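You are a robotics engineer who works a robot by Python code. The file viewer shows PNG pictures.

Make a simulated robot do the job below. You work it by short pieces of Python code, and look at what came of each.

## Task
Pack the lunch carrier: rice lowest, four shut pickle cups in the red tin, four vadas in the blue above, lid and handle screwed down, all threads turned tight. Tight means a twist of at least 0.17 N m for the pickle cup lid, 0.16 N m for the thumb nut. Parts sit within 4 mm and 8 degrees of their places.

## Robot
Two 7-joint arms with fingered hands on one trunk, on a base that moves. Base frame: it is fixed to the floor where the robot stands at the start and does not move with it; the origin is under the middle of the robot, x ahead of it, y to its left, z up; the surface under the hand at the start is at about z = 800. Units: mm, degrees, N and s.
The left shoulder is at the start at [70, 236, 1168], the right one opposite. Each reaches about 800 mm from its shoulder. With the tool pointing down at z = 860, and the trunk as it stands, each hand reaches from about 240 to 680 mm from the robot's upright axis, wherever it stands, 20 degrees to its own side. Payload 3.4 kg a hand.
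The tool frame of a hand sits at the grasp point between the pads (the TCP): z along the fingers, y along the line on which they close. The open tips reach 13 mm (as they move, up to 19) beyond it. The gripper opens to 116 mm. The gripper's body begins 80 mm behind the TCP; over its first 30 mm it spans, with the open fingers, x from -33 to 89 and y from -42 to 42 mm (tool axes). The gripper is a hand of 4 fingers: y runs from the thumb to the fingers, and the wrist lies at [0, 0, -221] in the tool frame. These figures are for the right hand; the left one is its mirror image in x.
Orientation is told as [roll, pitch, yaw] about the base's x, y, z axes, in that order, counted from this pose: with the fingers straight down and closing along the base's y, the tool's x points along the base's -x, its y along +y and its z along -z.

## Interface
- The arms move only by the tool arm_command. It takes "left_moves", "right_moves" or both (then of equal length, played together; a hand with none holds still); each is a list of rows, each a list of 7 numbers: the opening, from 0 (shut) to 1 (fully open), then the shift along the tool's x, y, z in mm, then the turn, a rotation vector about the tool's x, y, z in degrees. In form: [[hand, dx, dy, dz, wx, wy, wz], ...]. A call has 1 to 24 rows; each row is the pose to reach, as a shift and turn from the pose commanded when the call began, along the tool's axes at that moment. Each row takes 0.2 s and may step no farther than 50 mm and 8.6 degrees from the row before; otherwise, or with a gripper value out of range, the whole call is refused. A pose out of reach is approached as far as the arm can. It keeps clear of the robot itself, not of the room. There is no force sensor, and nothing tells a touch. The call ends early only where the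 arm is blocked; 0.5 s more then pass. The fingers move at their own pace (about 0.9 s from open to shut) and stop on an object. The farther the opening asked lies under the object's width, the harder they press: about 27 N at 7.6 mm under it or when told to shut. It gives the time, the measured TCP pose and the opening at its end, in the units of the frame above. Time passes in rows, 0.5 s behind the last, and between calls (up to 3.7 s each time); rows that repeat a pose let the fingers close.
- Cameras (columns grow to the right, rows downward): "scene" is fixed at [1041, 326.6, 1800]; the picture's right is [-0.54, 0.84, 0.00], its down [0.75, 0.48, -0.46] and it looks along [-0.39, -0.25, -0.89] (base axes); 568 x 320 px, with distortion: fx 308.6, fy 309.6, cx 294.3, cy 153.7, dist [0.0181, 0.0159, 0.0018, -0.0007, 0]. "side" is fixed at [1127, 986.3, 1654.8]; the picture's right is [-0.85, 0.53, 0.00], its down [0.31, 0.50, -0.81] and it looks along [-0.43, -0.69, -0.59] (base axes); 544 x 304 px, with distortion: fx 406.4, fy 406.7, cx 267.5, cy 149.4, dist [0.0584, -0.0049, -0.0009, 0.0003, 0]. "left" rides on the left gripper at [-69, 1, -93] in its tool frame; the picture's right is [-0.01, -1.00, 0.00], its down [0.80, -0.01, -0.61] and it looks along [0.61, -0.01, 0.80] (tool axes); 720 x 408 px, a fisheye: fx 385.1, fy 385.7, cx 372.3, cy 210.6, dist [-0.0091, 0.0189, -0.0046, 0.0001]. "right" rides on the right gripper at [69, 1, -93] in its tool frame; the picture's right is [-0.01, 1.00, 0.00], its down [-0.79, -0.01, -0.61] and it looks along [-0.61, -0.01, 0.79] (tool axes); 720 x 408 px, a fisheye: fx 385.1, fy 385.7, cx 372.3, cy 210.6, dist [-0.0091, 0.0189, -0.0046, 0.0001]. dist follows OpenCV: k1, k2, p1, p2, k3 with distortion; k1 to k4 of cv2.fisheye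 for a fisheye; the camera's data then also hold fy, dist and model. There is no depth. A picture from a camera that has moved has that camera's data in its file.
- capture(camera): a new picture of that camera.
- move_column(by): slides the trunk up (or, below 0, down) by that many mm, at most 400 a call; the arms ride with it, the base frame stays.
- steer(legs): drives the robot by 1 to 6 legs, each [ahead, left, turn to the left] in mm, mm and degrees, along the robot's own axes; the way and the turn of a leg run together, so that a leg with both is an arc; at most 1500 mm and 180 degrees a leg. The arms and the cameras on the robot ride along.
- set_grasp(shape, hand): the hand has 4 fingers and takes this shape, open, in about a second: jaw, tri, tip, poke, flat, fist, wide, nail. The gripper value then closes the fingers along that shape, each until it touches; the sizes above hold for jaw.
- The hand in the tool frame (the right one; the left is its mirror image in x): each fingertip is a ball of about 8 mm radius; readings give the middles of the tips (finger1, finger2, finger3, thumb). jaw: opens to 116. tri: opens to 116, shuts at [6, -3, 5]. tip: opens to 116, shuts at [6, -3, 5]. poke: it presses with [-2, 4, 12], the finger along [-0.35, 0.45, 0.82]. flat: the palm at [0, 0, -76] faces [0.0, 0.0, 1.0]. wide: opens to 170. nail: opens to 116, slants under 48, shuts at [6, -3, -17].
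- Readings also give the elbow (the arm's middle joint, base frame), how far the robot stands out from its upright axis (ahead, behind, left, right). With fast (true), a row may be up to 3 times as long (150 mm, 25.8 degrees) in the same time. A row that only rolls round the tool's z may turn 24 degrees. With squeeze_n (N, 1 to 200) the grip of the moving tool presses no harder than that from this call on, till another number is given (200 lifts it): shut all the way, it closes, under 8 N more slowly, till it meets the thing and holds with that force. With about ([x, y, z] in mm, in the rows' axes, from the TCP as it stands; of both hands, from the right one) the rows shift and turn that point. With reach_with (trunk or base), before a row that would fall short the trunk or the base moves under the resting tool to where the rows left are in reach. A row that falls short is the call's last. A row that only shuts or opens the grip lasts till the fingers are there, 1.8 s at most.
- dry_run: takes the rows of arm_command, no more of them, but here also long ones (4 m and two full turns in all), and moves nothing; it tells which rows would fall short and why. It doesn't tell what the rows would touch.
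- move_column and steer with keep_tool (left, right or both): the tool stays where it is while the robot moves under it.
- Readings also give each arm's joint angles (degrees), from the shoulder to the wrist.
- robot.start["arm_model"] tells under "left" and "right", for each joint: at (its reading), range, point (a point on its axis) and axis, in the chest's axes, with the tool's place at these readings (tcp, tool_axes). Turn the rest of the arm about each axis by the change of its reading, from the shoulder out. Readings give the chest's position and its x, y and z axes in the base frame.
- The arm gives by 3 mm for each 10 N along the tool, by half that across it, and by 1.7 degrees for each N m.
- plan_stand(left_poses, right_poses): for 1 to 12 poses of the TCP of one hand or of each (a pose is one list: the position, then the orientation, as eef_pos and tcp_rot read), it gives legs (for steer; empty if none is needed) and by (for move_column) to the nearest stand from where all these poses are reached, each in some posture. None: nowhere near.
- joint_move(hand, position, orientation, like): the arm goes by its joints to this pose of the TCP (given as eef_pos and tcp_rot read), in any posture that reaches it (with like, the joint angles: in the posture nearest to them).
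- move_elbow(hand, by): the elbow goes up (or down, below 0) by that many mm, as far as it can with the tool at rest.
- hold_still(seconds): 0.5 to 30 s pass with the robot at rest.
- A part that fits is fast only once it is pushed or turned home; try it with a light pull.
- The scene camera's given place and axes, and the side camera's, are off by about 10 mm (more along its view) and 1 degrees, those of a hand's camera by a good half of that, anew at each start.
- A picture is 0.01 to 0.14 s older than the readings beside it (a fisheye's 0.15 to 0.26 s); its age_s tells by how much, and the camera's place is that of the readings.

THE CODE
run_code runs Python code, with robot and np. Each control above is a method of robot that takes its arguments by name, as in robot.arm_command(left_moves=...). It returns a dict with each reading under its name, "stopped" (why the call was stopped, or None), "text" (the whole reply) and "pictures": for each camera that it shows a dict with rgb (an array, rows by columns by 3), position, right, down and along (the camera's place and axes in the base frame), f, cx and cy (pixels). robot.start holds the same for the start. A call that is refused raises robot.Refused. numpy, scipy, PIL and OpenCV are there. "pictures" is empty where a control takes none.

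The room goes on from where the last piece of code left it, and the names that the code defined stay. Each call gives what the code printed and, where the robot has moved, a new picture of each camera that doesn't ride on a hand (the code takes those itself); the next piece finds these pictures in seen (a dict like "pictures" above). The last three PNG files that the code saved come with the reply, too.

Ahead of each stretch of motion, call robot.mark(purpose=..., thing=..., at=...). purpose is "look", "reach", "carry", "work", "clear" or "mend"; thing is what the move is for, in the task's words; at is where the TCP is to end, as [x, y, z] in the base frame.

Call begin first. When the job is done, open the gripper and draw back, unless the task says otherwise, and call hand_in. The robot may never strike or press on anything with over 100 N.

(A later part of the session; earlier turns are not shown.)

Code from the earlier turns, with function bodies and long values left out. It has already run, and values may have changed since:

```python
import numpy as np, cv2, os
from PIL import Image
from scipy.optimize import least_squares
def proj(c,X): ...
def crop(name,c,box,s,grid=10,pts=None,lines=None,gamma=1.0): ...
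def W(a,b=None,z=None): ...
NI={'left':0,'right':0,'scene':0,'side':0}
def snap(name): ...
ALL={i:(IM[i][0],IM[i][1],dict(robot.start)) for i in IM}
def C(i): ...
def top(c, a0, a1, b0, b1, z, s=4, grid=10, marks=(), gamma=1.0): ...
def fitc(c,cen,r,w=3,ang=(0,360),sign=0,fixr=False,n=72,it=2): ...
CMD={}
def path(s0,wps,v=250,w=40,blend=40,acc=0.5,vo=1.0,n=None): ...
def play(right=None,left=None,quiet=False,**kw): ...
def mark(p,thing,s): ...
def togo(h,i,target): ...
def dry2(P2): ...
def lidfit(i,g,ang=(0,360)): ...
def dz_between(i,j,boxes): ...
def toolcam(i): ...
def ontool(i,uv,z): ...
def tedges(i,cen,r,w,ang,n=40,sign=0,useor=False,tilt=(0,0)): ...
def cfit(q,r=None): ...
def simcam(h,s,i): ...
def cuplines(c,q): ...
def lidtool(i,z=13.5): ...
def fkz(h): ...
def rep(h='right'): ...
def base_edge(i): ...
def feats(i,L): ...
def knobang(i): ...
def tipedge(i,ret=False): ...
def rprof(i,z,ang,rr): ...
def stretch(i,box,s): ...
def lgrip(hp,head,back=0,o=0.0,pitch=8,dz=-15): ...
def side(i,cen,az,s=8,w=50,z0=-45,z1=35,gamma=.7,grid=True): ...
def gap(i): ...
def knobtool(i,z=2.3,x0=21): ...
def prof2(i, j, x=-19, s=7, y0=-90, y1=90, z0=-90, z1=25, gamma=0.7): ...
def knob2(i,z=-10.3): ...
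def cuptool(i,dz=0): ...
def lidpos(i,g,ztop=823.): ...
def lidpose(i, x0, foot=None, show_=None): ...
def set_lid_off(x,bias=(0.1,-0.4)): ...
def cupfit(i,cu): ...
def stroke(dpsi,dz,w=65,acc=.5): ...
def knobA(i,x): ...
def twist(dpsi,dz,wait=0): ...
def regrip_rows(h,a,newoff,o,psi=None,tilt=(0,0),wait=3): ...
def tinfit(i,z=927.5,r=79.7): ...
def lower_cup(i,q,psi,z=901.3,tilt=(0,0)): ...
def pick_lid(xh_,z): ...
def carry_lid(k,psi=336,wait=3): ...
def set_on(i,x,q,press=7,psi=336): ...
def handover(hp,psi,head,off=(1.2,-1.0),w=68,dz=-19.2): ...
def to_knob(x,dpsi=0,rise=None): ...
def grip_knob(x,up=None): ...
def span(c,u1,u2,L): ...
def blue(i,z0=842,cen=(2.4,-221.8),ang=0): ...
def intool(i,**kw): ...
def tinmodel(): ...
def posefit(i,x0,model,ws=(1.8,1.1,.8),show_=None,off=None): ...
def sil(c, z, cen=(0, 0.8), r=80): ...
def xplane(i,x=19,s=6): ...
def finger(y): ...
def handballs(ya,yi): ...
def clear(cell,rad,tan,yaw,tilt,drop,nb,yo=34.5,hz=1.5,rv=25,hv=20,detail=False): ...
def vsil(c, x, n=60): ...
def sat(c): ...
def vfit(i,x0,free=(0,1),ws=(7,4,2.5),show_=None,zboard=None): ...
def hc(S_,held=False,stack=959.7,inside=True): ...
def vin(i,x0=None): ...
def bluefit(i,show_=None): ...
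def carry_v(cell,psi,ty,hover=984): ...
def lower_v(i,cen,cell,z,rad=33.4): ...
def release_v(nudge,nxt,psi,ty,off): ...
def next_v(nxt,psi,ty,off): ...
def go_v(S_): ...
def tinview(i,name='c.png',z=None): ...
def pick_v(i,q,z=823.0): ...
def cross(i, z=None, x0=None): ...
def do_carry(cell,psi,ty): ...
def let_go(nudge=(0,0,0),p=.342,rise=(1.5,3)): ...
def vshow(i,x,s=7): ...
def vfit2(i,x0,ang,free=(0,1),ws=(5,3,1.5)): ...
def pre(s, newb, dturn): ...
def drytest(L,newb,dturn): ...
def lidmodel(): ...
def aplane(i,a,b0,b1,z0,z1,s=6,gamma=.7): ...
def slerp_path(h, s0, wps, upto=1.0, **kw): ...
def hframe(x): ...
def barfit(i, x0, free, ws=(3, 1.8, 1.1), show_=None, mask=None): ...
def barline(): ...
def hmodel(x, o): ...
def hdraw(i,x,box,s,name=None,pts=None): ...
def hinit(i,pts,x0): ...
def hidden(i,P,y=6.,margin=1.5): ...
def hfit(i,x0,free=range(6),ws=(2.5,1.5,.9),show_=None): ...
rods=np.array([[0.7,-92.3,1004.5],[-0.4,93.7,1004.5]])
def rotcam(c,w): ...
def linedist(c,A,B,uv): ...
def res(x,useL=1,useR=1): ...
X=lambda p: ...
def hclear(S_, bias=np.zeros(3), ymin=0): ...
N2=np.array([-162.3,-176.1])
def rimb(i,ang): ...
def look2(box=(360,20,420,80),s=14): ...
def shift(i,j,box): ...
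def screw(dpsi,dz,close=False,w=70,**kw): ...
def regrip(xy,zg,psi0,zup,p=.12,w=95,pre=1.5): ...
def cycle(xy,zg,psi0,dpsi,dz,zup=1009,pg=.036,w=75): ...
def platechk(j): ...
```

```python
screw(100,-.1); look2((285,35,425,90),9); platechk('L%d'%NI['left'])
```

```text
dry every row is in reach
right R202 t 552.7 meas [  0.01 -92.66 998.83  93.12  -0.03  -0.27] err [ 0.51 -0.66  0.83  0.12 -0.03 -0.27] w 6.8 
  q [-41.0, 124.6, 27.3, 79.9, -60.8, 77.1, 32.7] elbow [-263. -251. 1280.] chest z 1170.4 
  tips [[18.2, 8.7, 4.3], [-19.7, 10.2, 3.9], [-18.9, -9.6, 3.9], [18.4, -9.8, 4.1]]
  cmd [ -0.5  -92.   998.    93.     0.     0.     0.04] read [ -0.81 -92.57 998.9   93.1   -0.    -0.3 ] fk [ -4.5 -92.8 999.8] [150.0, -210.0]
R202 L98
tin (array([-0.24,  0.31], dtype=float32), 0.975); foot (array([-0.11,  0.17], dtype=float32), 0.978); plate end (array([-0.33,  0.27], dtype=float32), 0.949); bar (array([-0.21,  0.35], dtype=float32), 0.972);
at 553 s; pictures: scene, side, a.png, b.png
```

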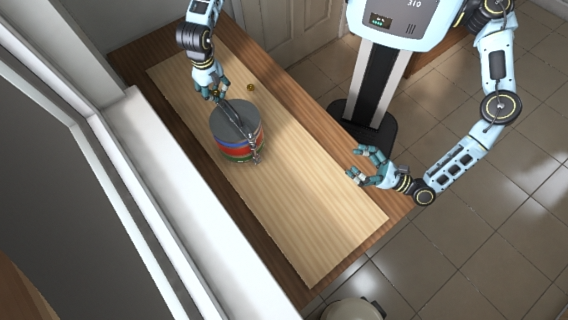

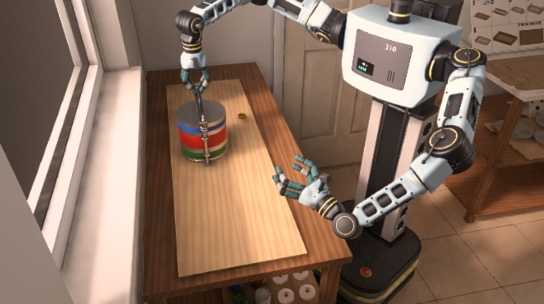

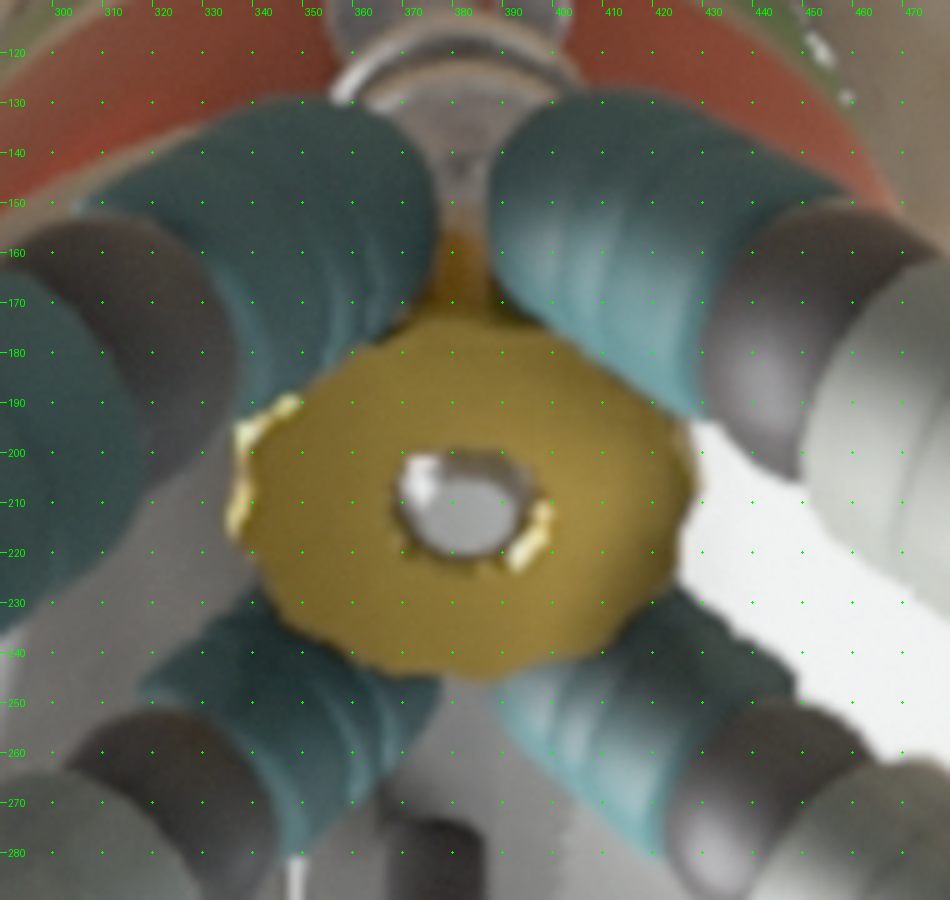

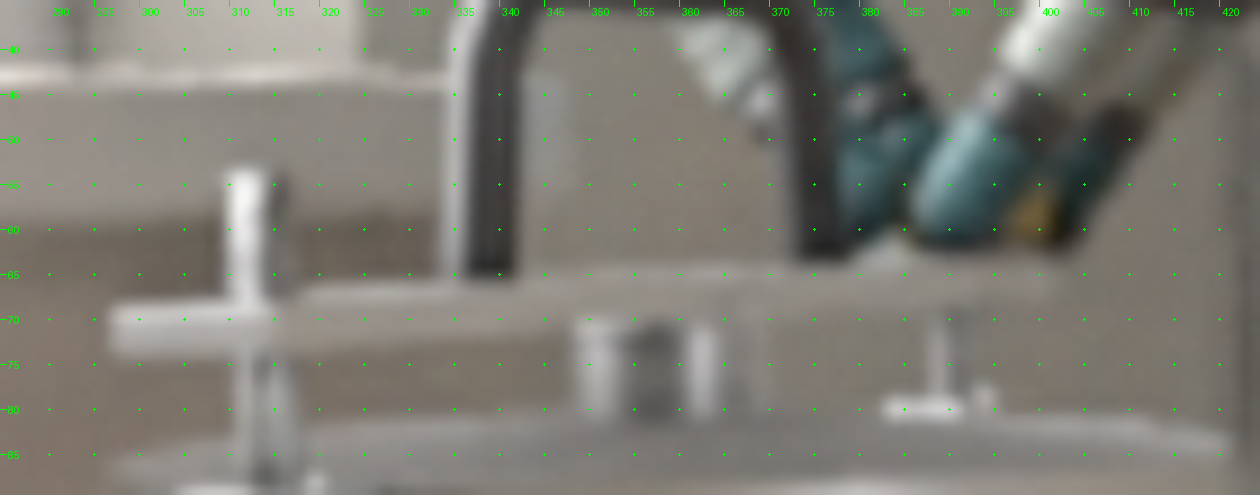

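```python
screw(98,-.1); look2((285,35,425,90),9); platechk('L%d'%NI['left'])
```

```text
dry every row is in reach
right R203 t 555.3 meas [ -0.14 -91.39 997.68  -4.93  -0.03   0.1 ] err [ 0.36  0.61 -0.22  0.07 -0.03  0.1 ] w 5.7 
  q [-36.7, 131.7, 15.5, 79.9, -50.9, 71.5, 127.0] elbow [-267. -233. 1303.] chest z 1170.8 
  tips [[18.5, 7.7, 3.6], [-18.9, 9.6, 3.9], [-18.9, -8.6, 3.4], [19.1, -9.3, 4.1]]
  cmd [ -0.5  -92.   997.9   -5.     0.     0.     0.04] read [ -0.78 -92.06 998.7   -5.     0.     0.  ] fk [ -4.7 -92.8 999.3] [50.0, -300.0]
R203 L99
tin (array([0.04, 0.14], dtype=float32), 0.99); foot (array([0.16, 0.09], dtype=float32), 0.984); plate end (array([-0.01,  0.01], dtype=float32), 0.984); bar (array([0.05, 0.34], dtype=float32), 0.978);
at 555 s; pictures: scene, side, a.png, b.png
```

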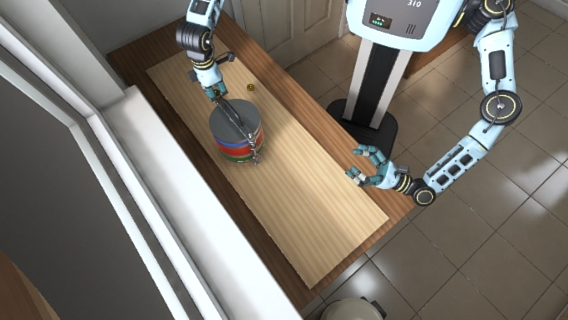

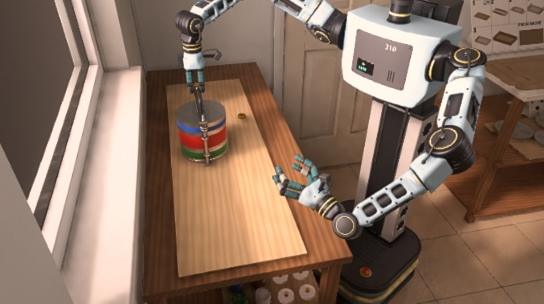

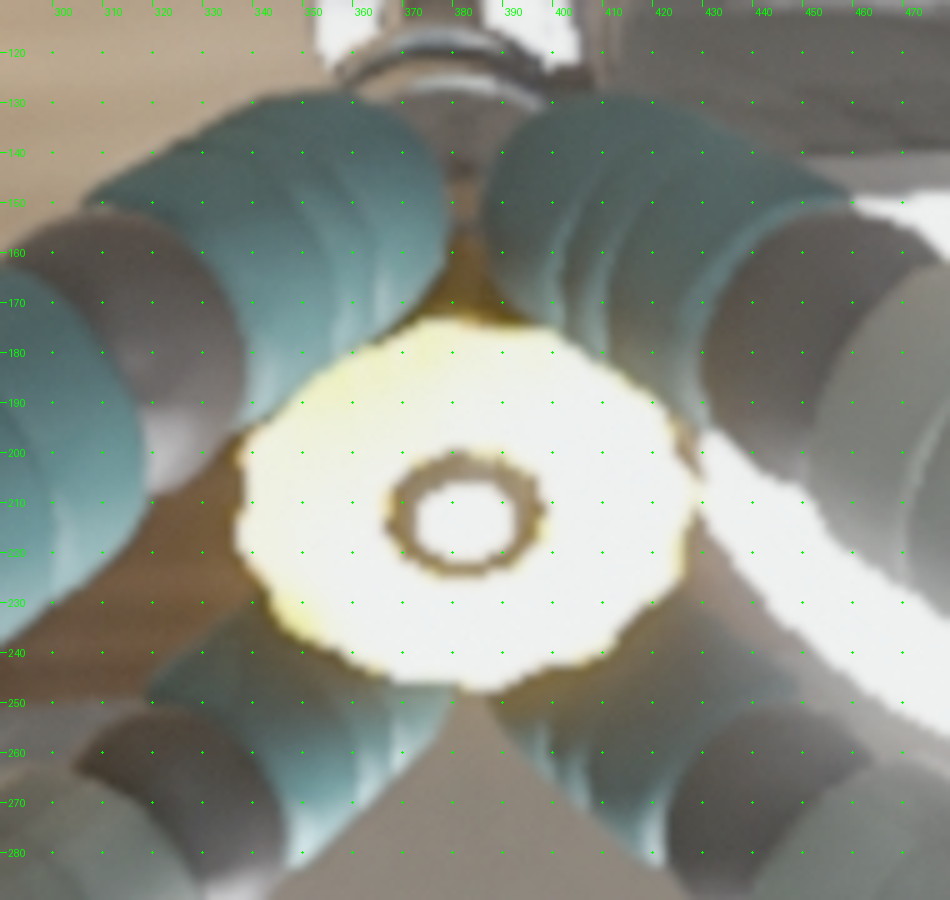

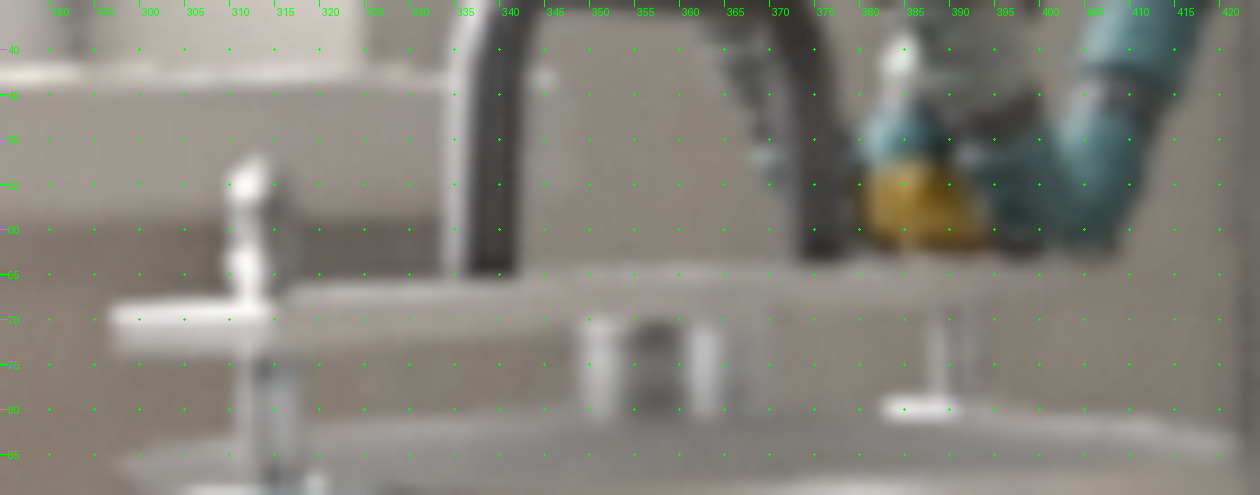

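```python
cycle((-.5,-92.0),998.0,293,120,-.2); look2((285,35,425,90),9); platechk('L%d'%NI['left'])
```

```text
{'bar': (3.6, [-0.0, -92.0, 998.0, 208.0]), 'plate': (0.8, [-0.0, -92.0, 998.0, 199.0])}
dry every row is in reach
open R204
right R205 t 565.1 meas [  1.1  -91.84 997.39 173.53   0.06  -0.08] err [ 1.6   0.16 -0.41  0.53  0.06 -0.08] w 5.1 
  q [-45.2, 121.3, 35.2, 79.7, -66.0, 80.4, -46.0] elbow [-258. -254. 1263.] chest z 1170.5 
  tips [[18.8, 2.0, 1.3], [-18.9, 10.4, 4.7], [-18.7, -3.1, 2.4], [19.2, -10.6, 3.9]]
  cmd [ -0.5  -92.   997.8  173.     0.     0.     0.04] read [ -1.79 -90.91 998.8  173.6    0.1   -0.  ] fk [ -4.  -93.5 999.2] [230.0, -130.0]
R205 L100
tin (array([0.19, 0.13], dtype=float32), 0.985); foot (array([0.23, 0.03], dtype=float32), 0.987); plate end (array([0.13, 0.05], dtype=float32), 0.966); bar (array([0.21, 0.26], dtype=float32), 0.977);
at 565 s; pictures: scene, side, c.png, a.png, b.png
```

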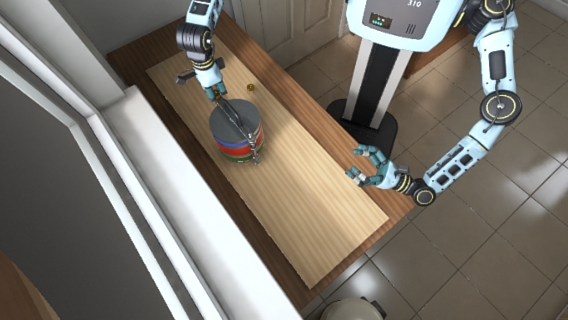

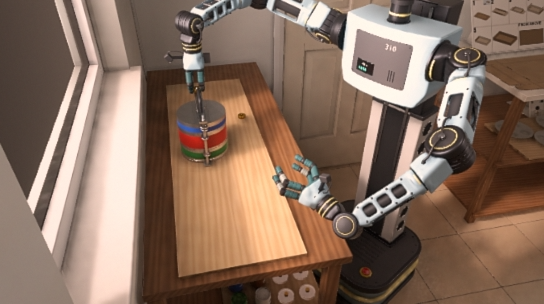

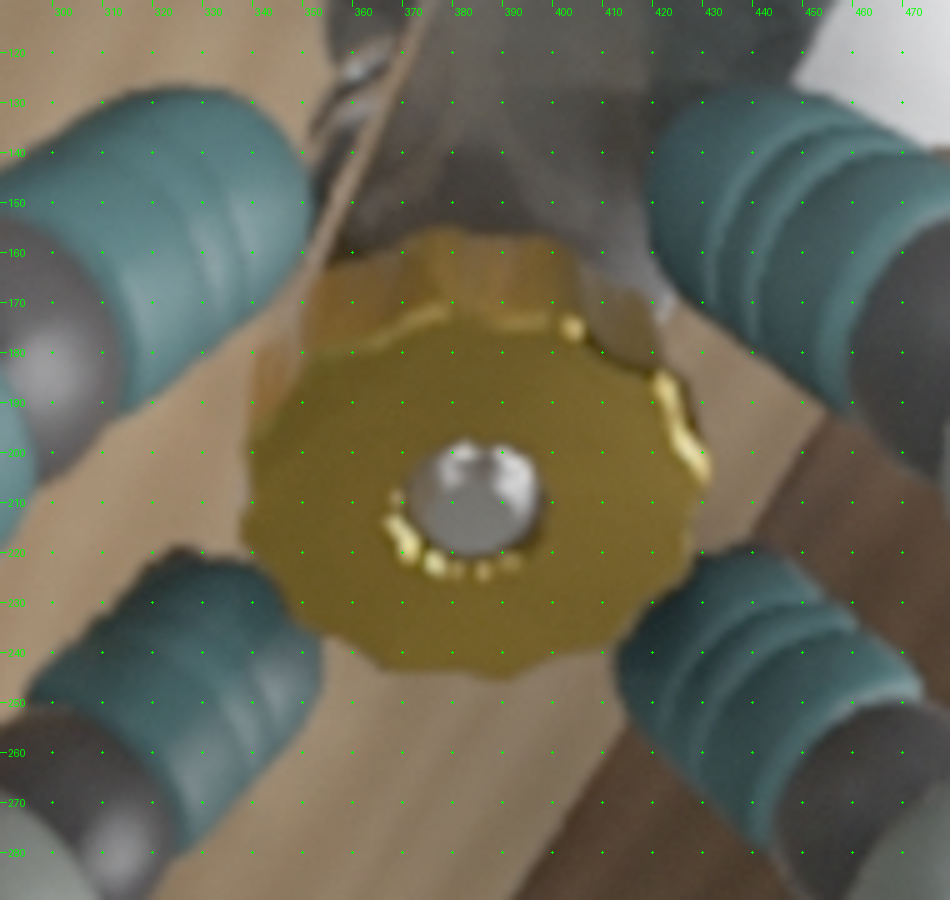

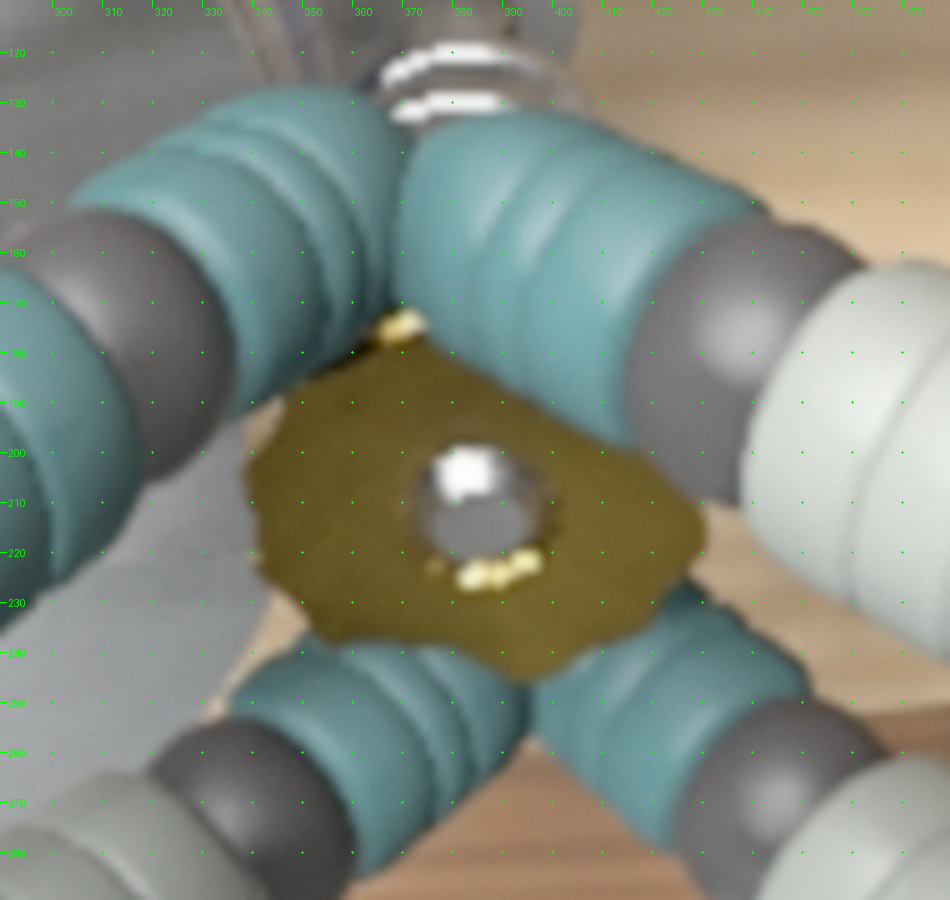

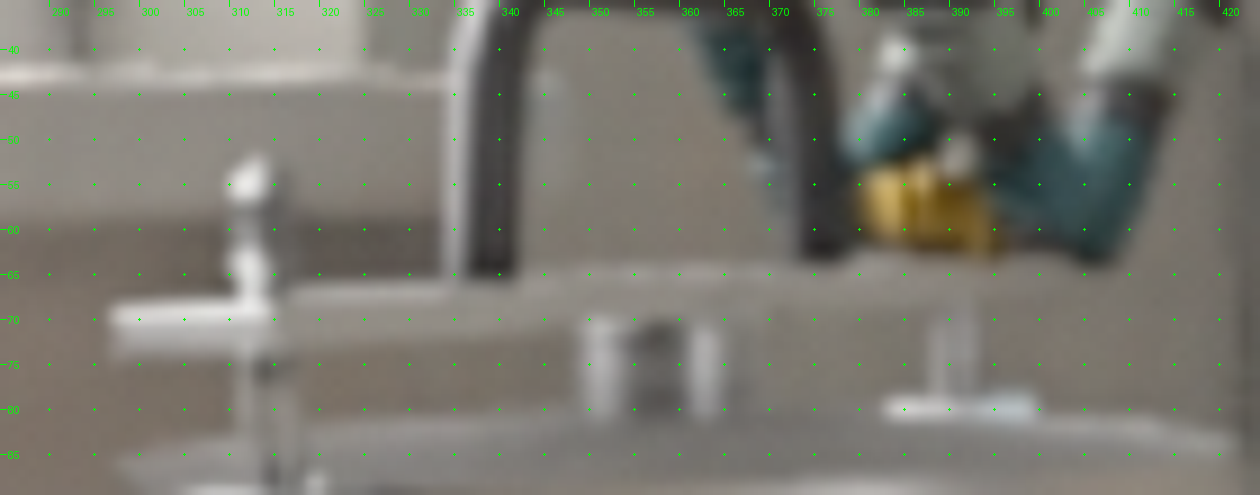

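```python
s=CMD['right'].copy(); s[6]=0; g=s.copy(); g[3]-=14
play(right=np.vstack([[s,s],path(s,[g],w=20,acc=.3)]),squeeze_n=200); rep(); look2((285,35,425,90),9); platechk('L%d'%NI['left'])
```

```text
right R206 t 567.6 meas [  0.99 -92.27 999.31 159.97   0.12  -0.09] err [ 1.49 -0.27  1.51  0.97  0.12 -0.09] w 0.1 
  q [-45.4, 120.8, 35.8, 80.0, -66.5, 80.6, -32.2] elbow [-259. -257. 1263.] chest z 1172.6 
  tips [[19.0, -4.0, -1.2], [-19.5, 10.0, 4.8], [-19.1, 6.0, -0.1], [19.1, -7.9, 4.1]]
  cmd [ -0.5 -92.  997.8 159.    0.    0.    0. ] read [ -1.18 -90.91 998.   160.1    0.    -0.2 ] fk [  -3.6  -93.7 1000.6] [220.0, -140.0]
R206 L101
tin (array([ 0.05, -0.09], dtype=float32), 0.995); foot (array([0.08, 0.02], dtype=float32), 0.995); plate end (array([ 0.14, -0.36], dtype=float32), 0.944); bar (array([ 0.13, -0.01], dtype=float32), 0.991);
at 568 s; pictures: scene, side, a.png, b.png
```

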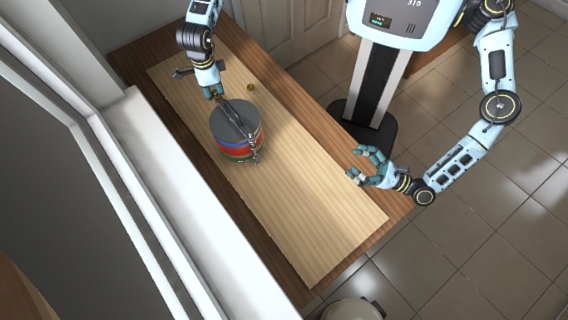

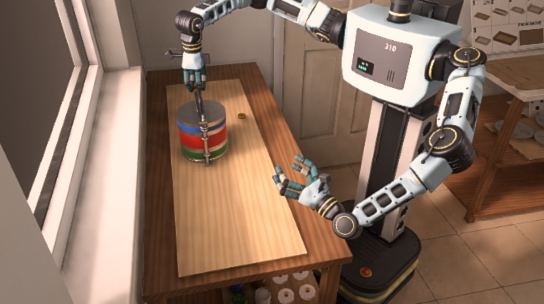

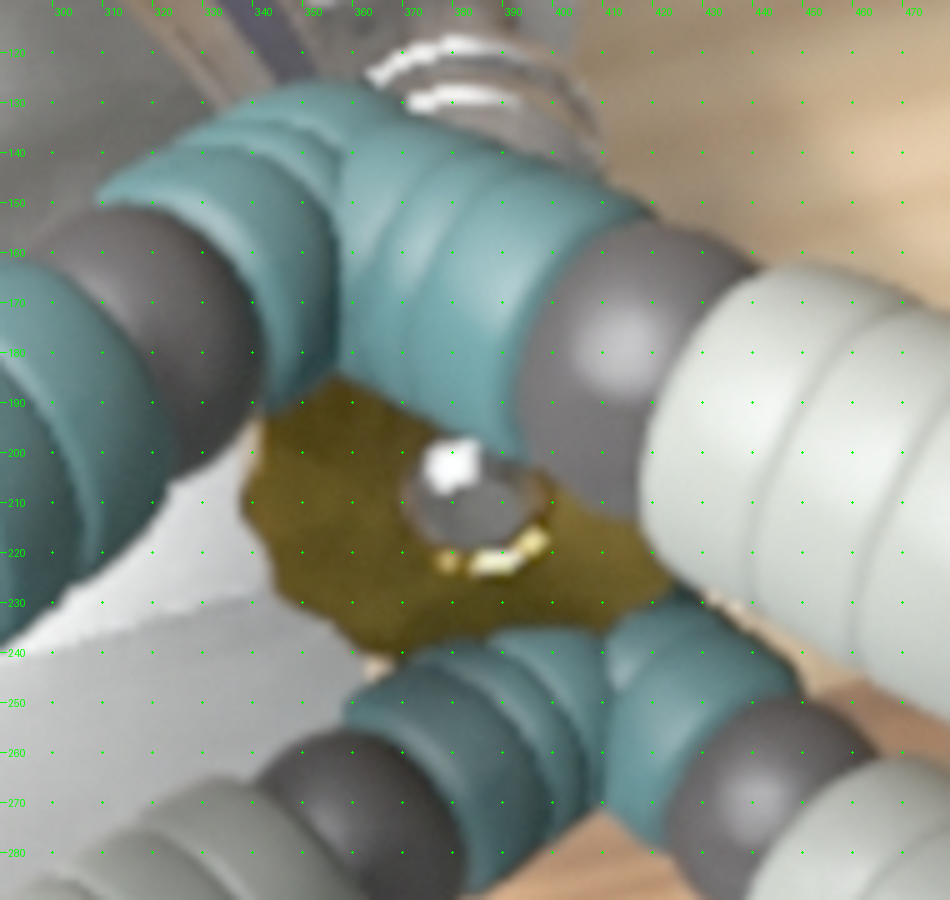

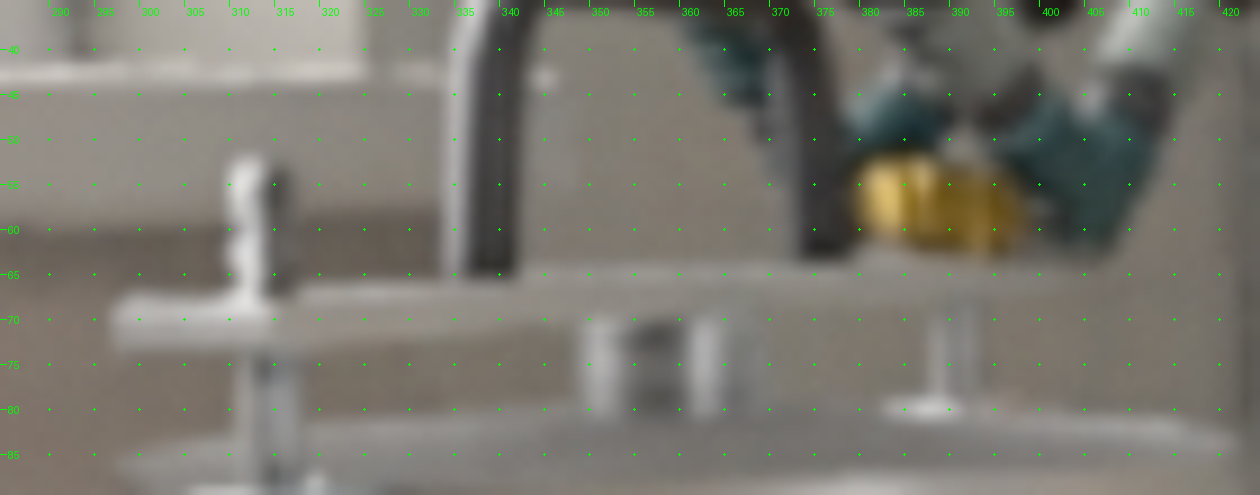

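```python
s=CMD['right'].copy(); o1=s.copy(); o1[6]=.07; o1[2]+=.7; o1[3]+=1; o2=o1.copy(); o2[6]=.105; o2[2]+=1.3; o3=o2.copy(); o3[2]+=2
hov=[N2[0]-1.5,N2[1]+.3,866,180,0,0,.17]
Sb=path(o3,[[s[0],s[1]-3,1040,163,0,0,.11],[-150,-172,985,175,0,0,.16],hov],v=230,w=37,blend=[24,80],acc=.7)
S_=np.vstack([[o1,o2,o3],Sb]); print(S_.round(0)[:,:4].tolist()); hclear(S_[1:],bias=np.array([1,0,1.])); hc(Sb[2:],stack=965,inside=False)
if dry2(dict(right=S_)):
    mark('clear','thumb nut',[0,-95,1035]); play(right=S_[:3],quiet=True)
    mark('reach','thumb nut',hov); play(right=Sb)
    iR='R%d'%NI['right']; c=C(iR); iL=snap('left')
    print(fitc(c,[-163.5,-175.5,826.2],14.7,w=2.5,ang=(0,360)),fitc(c,[-163.5,-175.5,826.2],4.8,w=2,ang=(0,360)))
    top(c,-190,-135,-205,-150,826.2,16,5,[(-163.5,-175.5,15),(-163.5,-175.5,5)],0.7).save('a.png')
    crop('b.png',C(iL),(285,20,425,100),9,grid=5,gamma=.8)
```

```text
[[-0.0, -92.0, 998.0, 160.0], [-0.0, -92.0, 1000.0, 160.0], [-0.0, -92.0, 1002.0, 160.0], [-0.0, -92.0, 1007.0, 160.0], [-1.0, -94.0, 1024.0, 162.0], [-21.0, -105.0, 1033.0, 165.0], [-54.0, -123.0, 1020.0, 167.0], [-90.0, -141.0, 1007.0, 170.0], [-124.0, -158.0, 987.0, 173.0], [-149.0, -170.0, 955.0, 176.0], [-158.0, -174.0, 917.0, 178.0], [-161.0, -175.0, 889.0, 179.0], [-163.0, -176.0, 872.0, 180.0], [-164.0, -176.0, 866.0, 180.0]]
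{'bar': (3.5, [-0.0, -92.0, 1000.0, 160.0]), 'plate': (2.8, [-0.0, -92.0, 1000.0, 160.0])}
{'rod': (13.3, [-32.0, -111.0, 1029.0]), 'wall': (53.1, [-54.0, -123.0, 1020.0]), 'eye': (51.6, [-54.0, -123.0, 1020.0]), 'board': (44.2, [-164.0, -176.0, 866.0])}
dry every row is in reach
right R207 t 572.3 meas [-163.78 -175.46  868.21  179.81    0.13   -0.17] err [ 0.02  0.34  2.21 -0.19  0.13 -0.17] w 27.5 
  q [-41.4, 63.9, 37.9, 122.8, -109.6, 95.0, -45.5] elbow [-403. -368. 1075.] chest z 1169.9 
  tips [[18.4, 22.3, 4.9], [-19.0, 22.1, 5.5], [-19.2, -21.9, 5.1], [18.2, -22.2, 4.6]]
(array([-163.92, -175.86,  826.2 ]), np.float64(14.82), 0.29, 71) (array([-163.69, -175.42,  826.2 ]), np.float64(4.6), 0.19, 62)
at 572 s; pictures: scene, side, a.png, b.png
```

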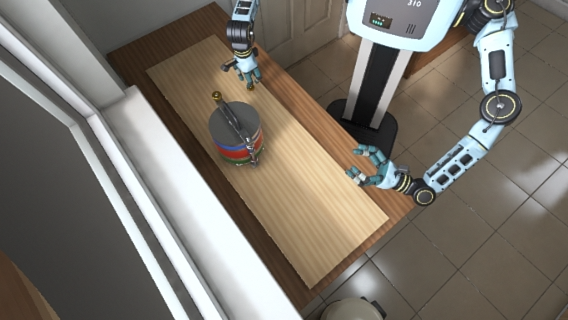

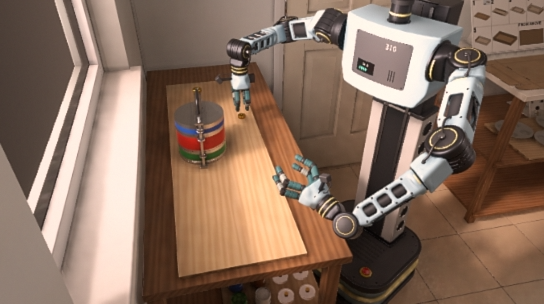

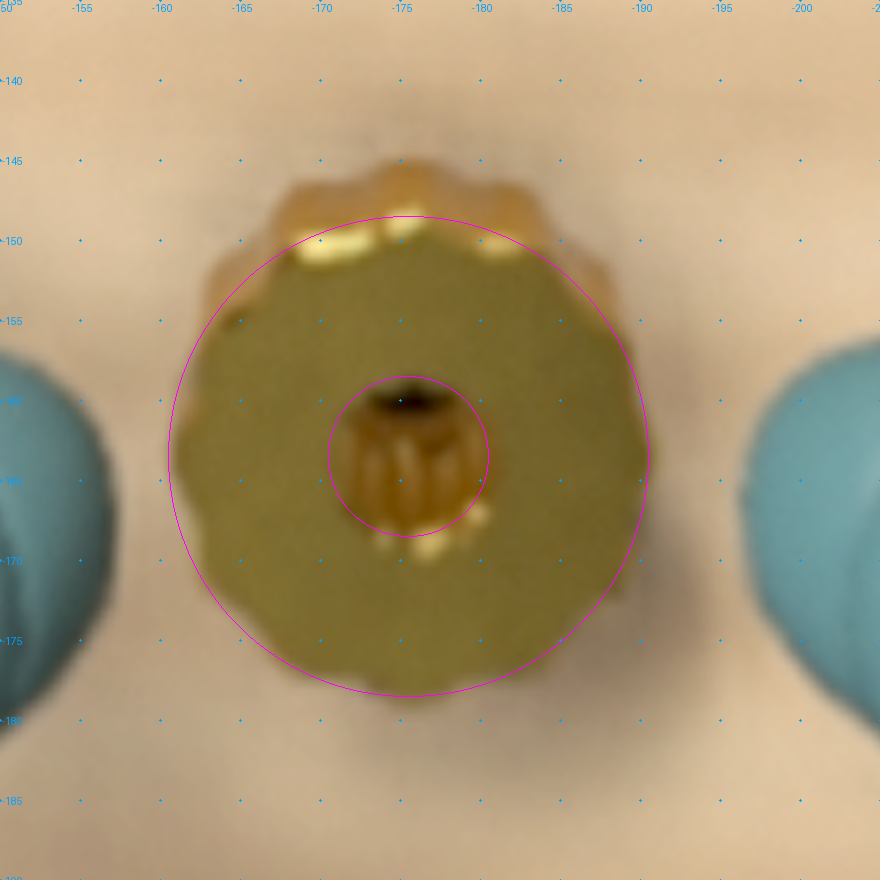

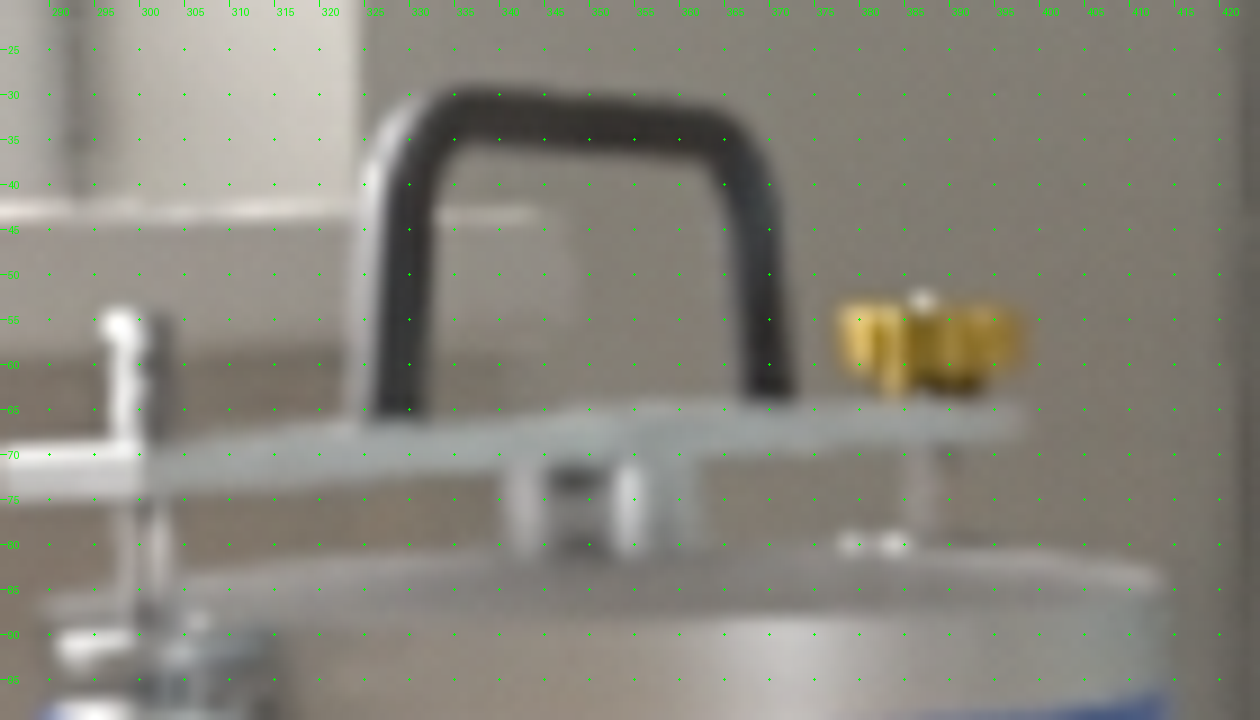

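```python
iD=snap('side'); iS=snap('scene'); print(iD,iS,iL)
def pair(ids,box,s,name,**k):
    ims=[crop(None,C(i),box,s,grid=10,gamma=.8,**k) for i in ids]; o=Image.new('RGB',((ims[0].width+10)*len(ims),ims[0].height))
    for n,m_ in enumerate(ims): o.paste(m_,((ims[0].width+10)*n,0))
    o.save(name)
pair(['D19',iD],(168,80,235,175),10,'a.png'); pair(['S5',iS],(200,85,275,175),9,'b.png'); pair(['L81',iL],(275,20,435,235),4.4,'c.png')
```

```text
D20 S6 L102
at 572 s; pictures: a.png, b.png, c.png
```

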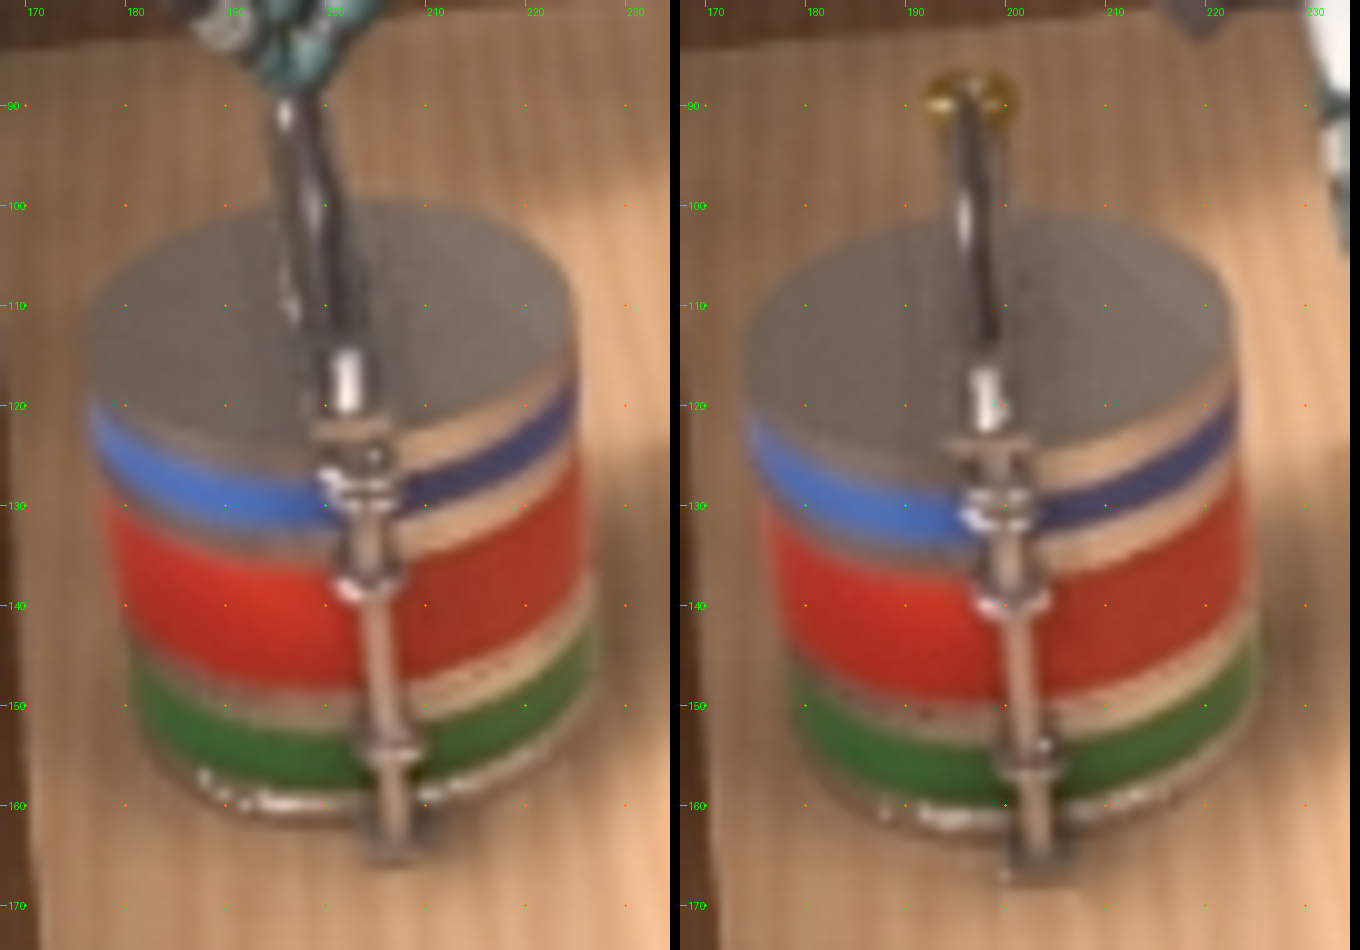

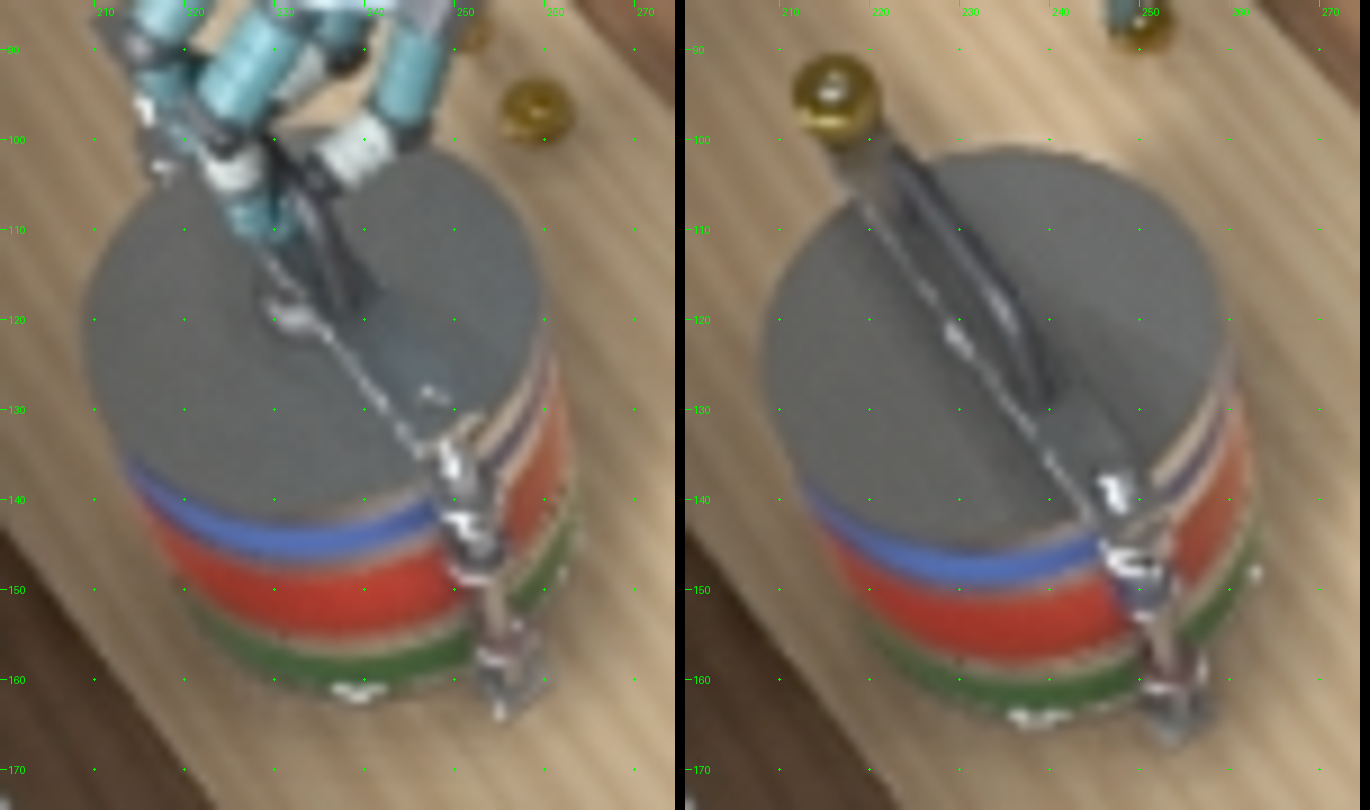

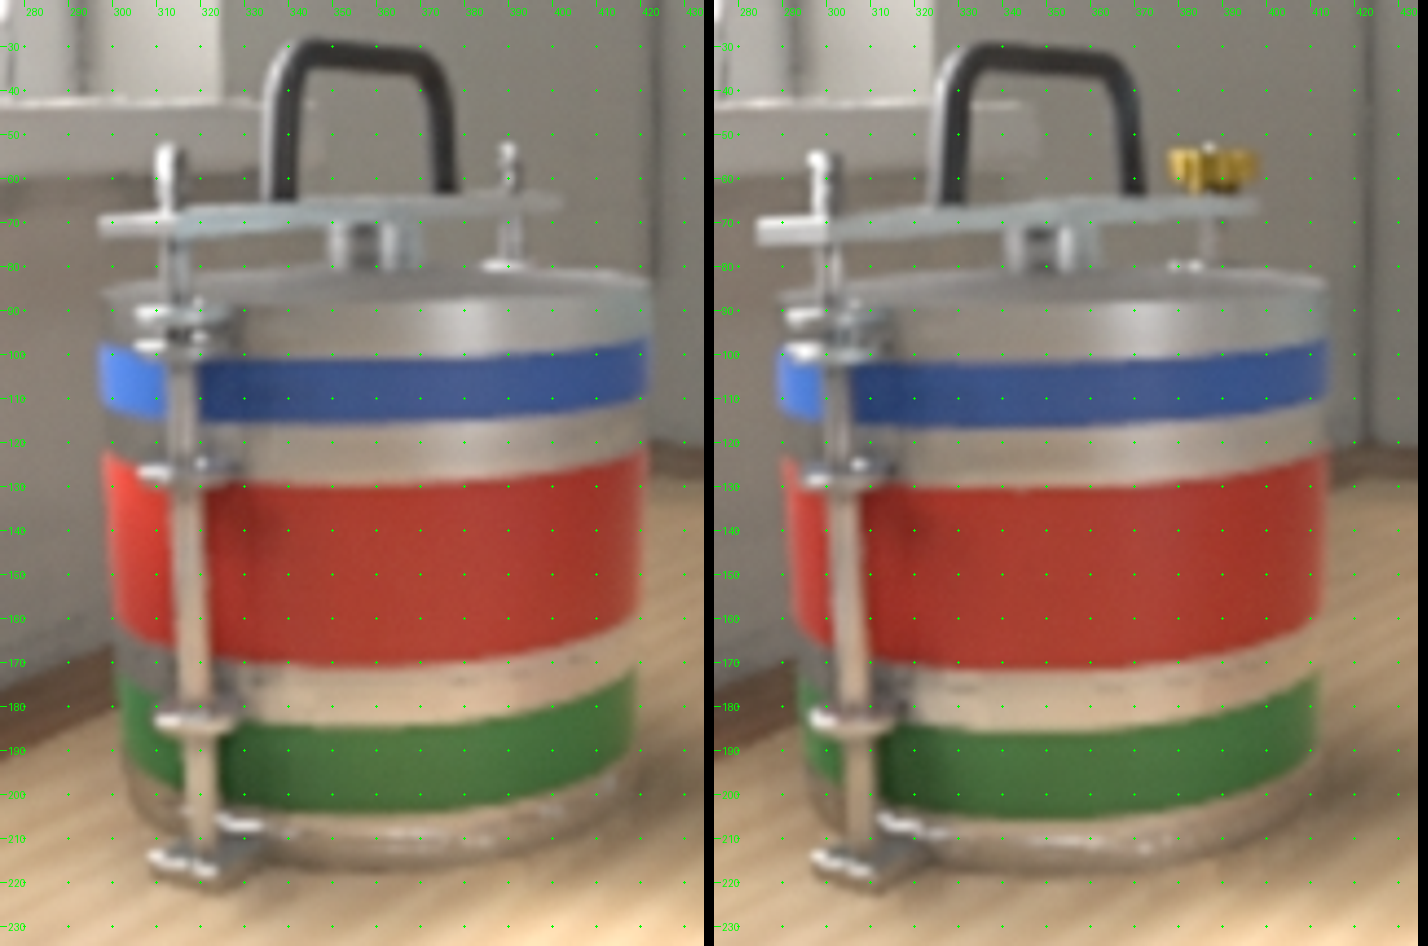

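```python
def moved(p0,obs):
    f=lambda d:np.concatenate([(((proj(C(i),W(np.array([p0+np.r_[d,0]])))-proj(C(i),W(np.array([p0]))))[0]-np.array(o))*np.array(w)) for i,o,w in obs])
    s=least_squares(f,[0,0]); return (p0[:2]+s.x).round(1),s.fun.round(1)
print('rod2',moved(rods[1],[('D20',(-4.0,1.9),(1,.6)),('S6',(-2.2,4.3),(.7,.7)),('L102',(-13.0,1.3),(1,.1))]))
print('rod1',moved(rods[0],[('D20',(.3,.9),(1,.4)),('S6',(.7,1.8),(.7,.7)),('L102',(-2.9,0),(1,.1))]))
print('centre',moved(np.array([-.2,.9,965]),[('D20',(-2.0,1.1),(1,.6)),('S6',(-.8,2.9),(.7,.7)),('L102',(-8.1,0),(1,.1))]))
g=togo('right','R207',[-163.2,-175.7,823.0,180,0,0,.14]); g[3:6]=[180,0,0]; print(g)
mark('reach','thumb nut',g)
S_=path(CMD['right'],[g],v=70,acc=.5); S_=np.vstack([S_,[[*g[:6],p] for p in(.10,.06,.036,.036)]]); play(right=S_)
iR='R%d'%NI['right']; c=C(iR)
crop('a.png',c,(280,100,480,300),5,grid=10,gamma=.7)
```

```text
rod2 (array([ 12.2, 100.7]), array([ 0.1, -0.2,  0. , -0.2, -0.1, -0.1]))
rod1 (array([  1.5, -84.6]), array([-0.3,  0.1,  0.3, -0.1,  0.1, -0. ]))
centre (array([7.4, 8.3]), array([-0.1,  0.2,  0.1, -0. ,  0. ,  0. ]))
[-163.22 -176.04  820.79  180.      0.      0.      0.14]
right R208 t 575.5 meas [-160.74 -174.71  822.79  179.81    0.01   -0.24] err [ 2.47  1.33  2.   -0.19  0.01 -0.24] w 6.4 
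  q [-41.5, 64.7, 29.9, 119.1, -113.3, 87.0, -45.8] elbow [-401. -367. 1074.] chest z 1169.9 
  tips [[18.6, -0.3, 0.1], [-18.9, 3.0, 0.9], [-19.5, -3.6, 1.1], [20.5, -6.5, 1.9]]
at 575 s; pictures: scene, side, a.png
```

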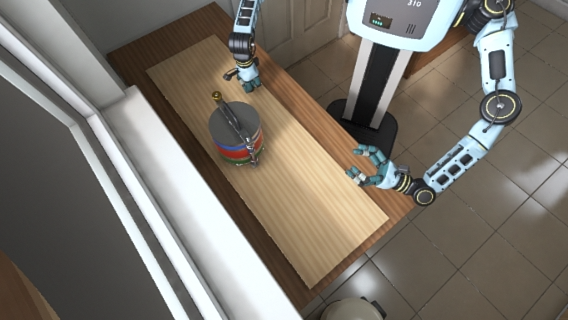

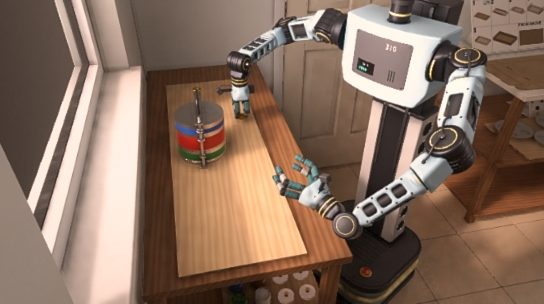

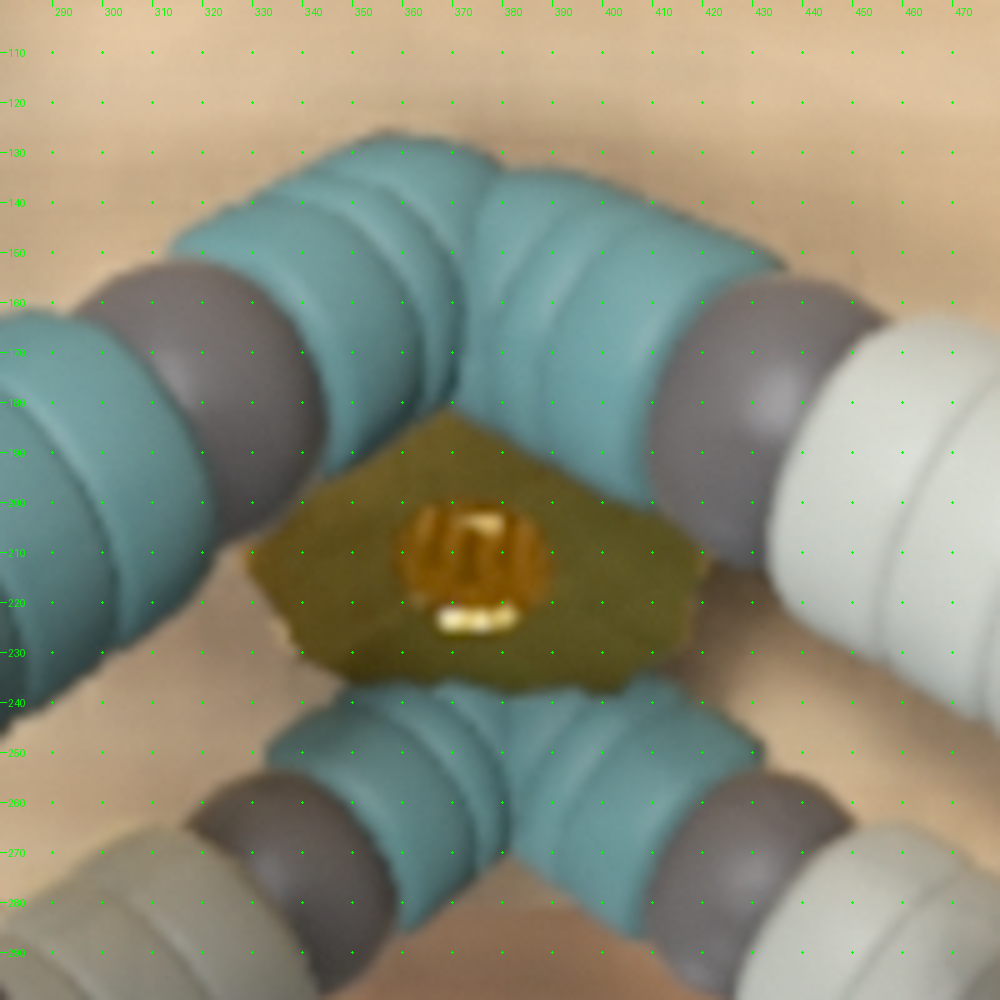

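```python
g=CMD['right'].copy(); mark('mend','thumb nut',g); g[2]+=1.6; g[0]-=.7; g[1]+=.3
s=CMD['right'].copy()
play(right=np.array([[*s[:6],.06],[*s[:6],.09],[*g[:6],.13]])); rep()
i0='R%d'%NI['right']; crop('a.png',C(i0),(280,100,480,300),5,grid=10,gamma=.7)
```

```text
right R209 t 576.7 meas [-162.97 -175.43  822.24  179.93    0.03   -0.12] err [ 0.95  0.31 -0.15 -0.07  0.03 -0.12] w 22.2 
  q [-41.7, 64.5, 30.2, 119.5, -113.3, 87.2, -45.7] elbow [-401. -367. 1074.] chest z 1169.9 
  tips [[18.7, 19.2, 4.7], [-18.8, 18.9, 4.9], [-18.6, -19.0, 4.5], [17.5, -20.2, 4.7]]
  cmd [-163.92 -175.74  822.39  180.      0.      0.      0.13] read [-164.16 -175.    823.1   179.8     0.     -0.1 ] fk [-165.7 -175.   823.4] [240.0, -130.0]
at 577 s; pictures: scene, side, a.png
```

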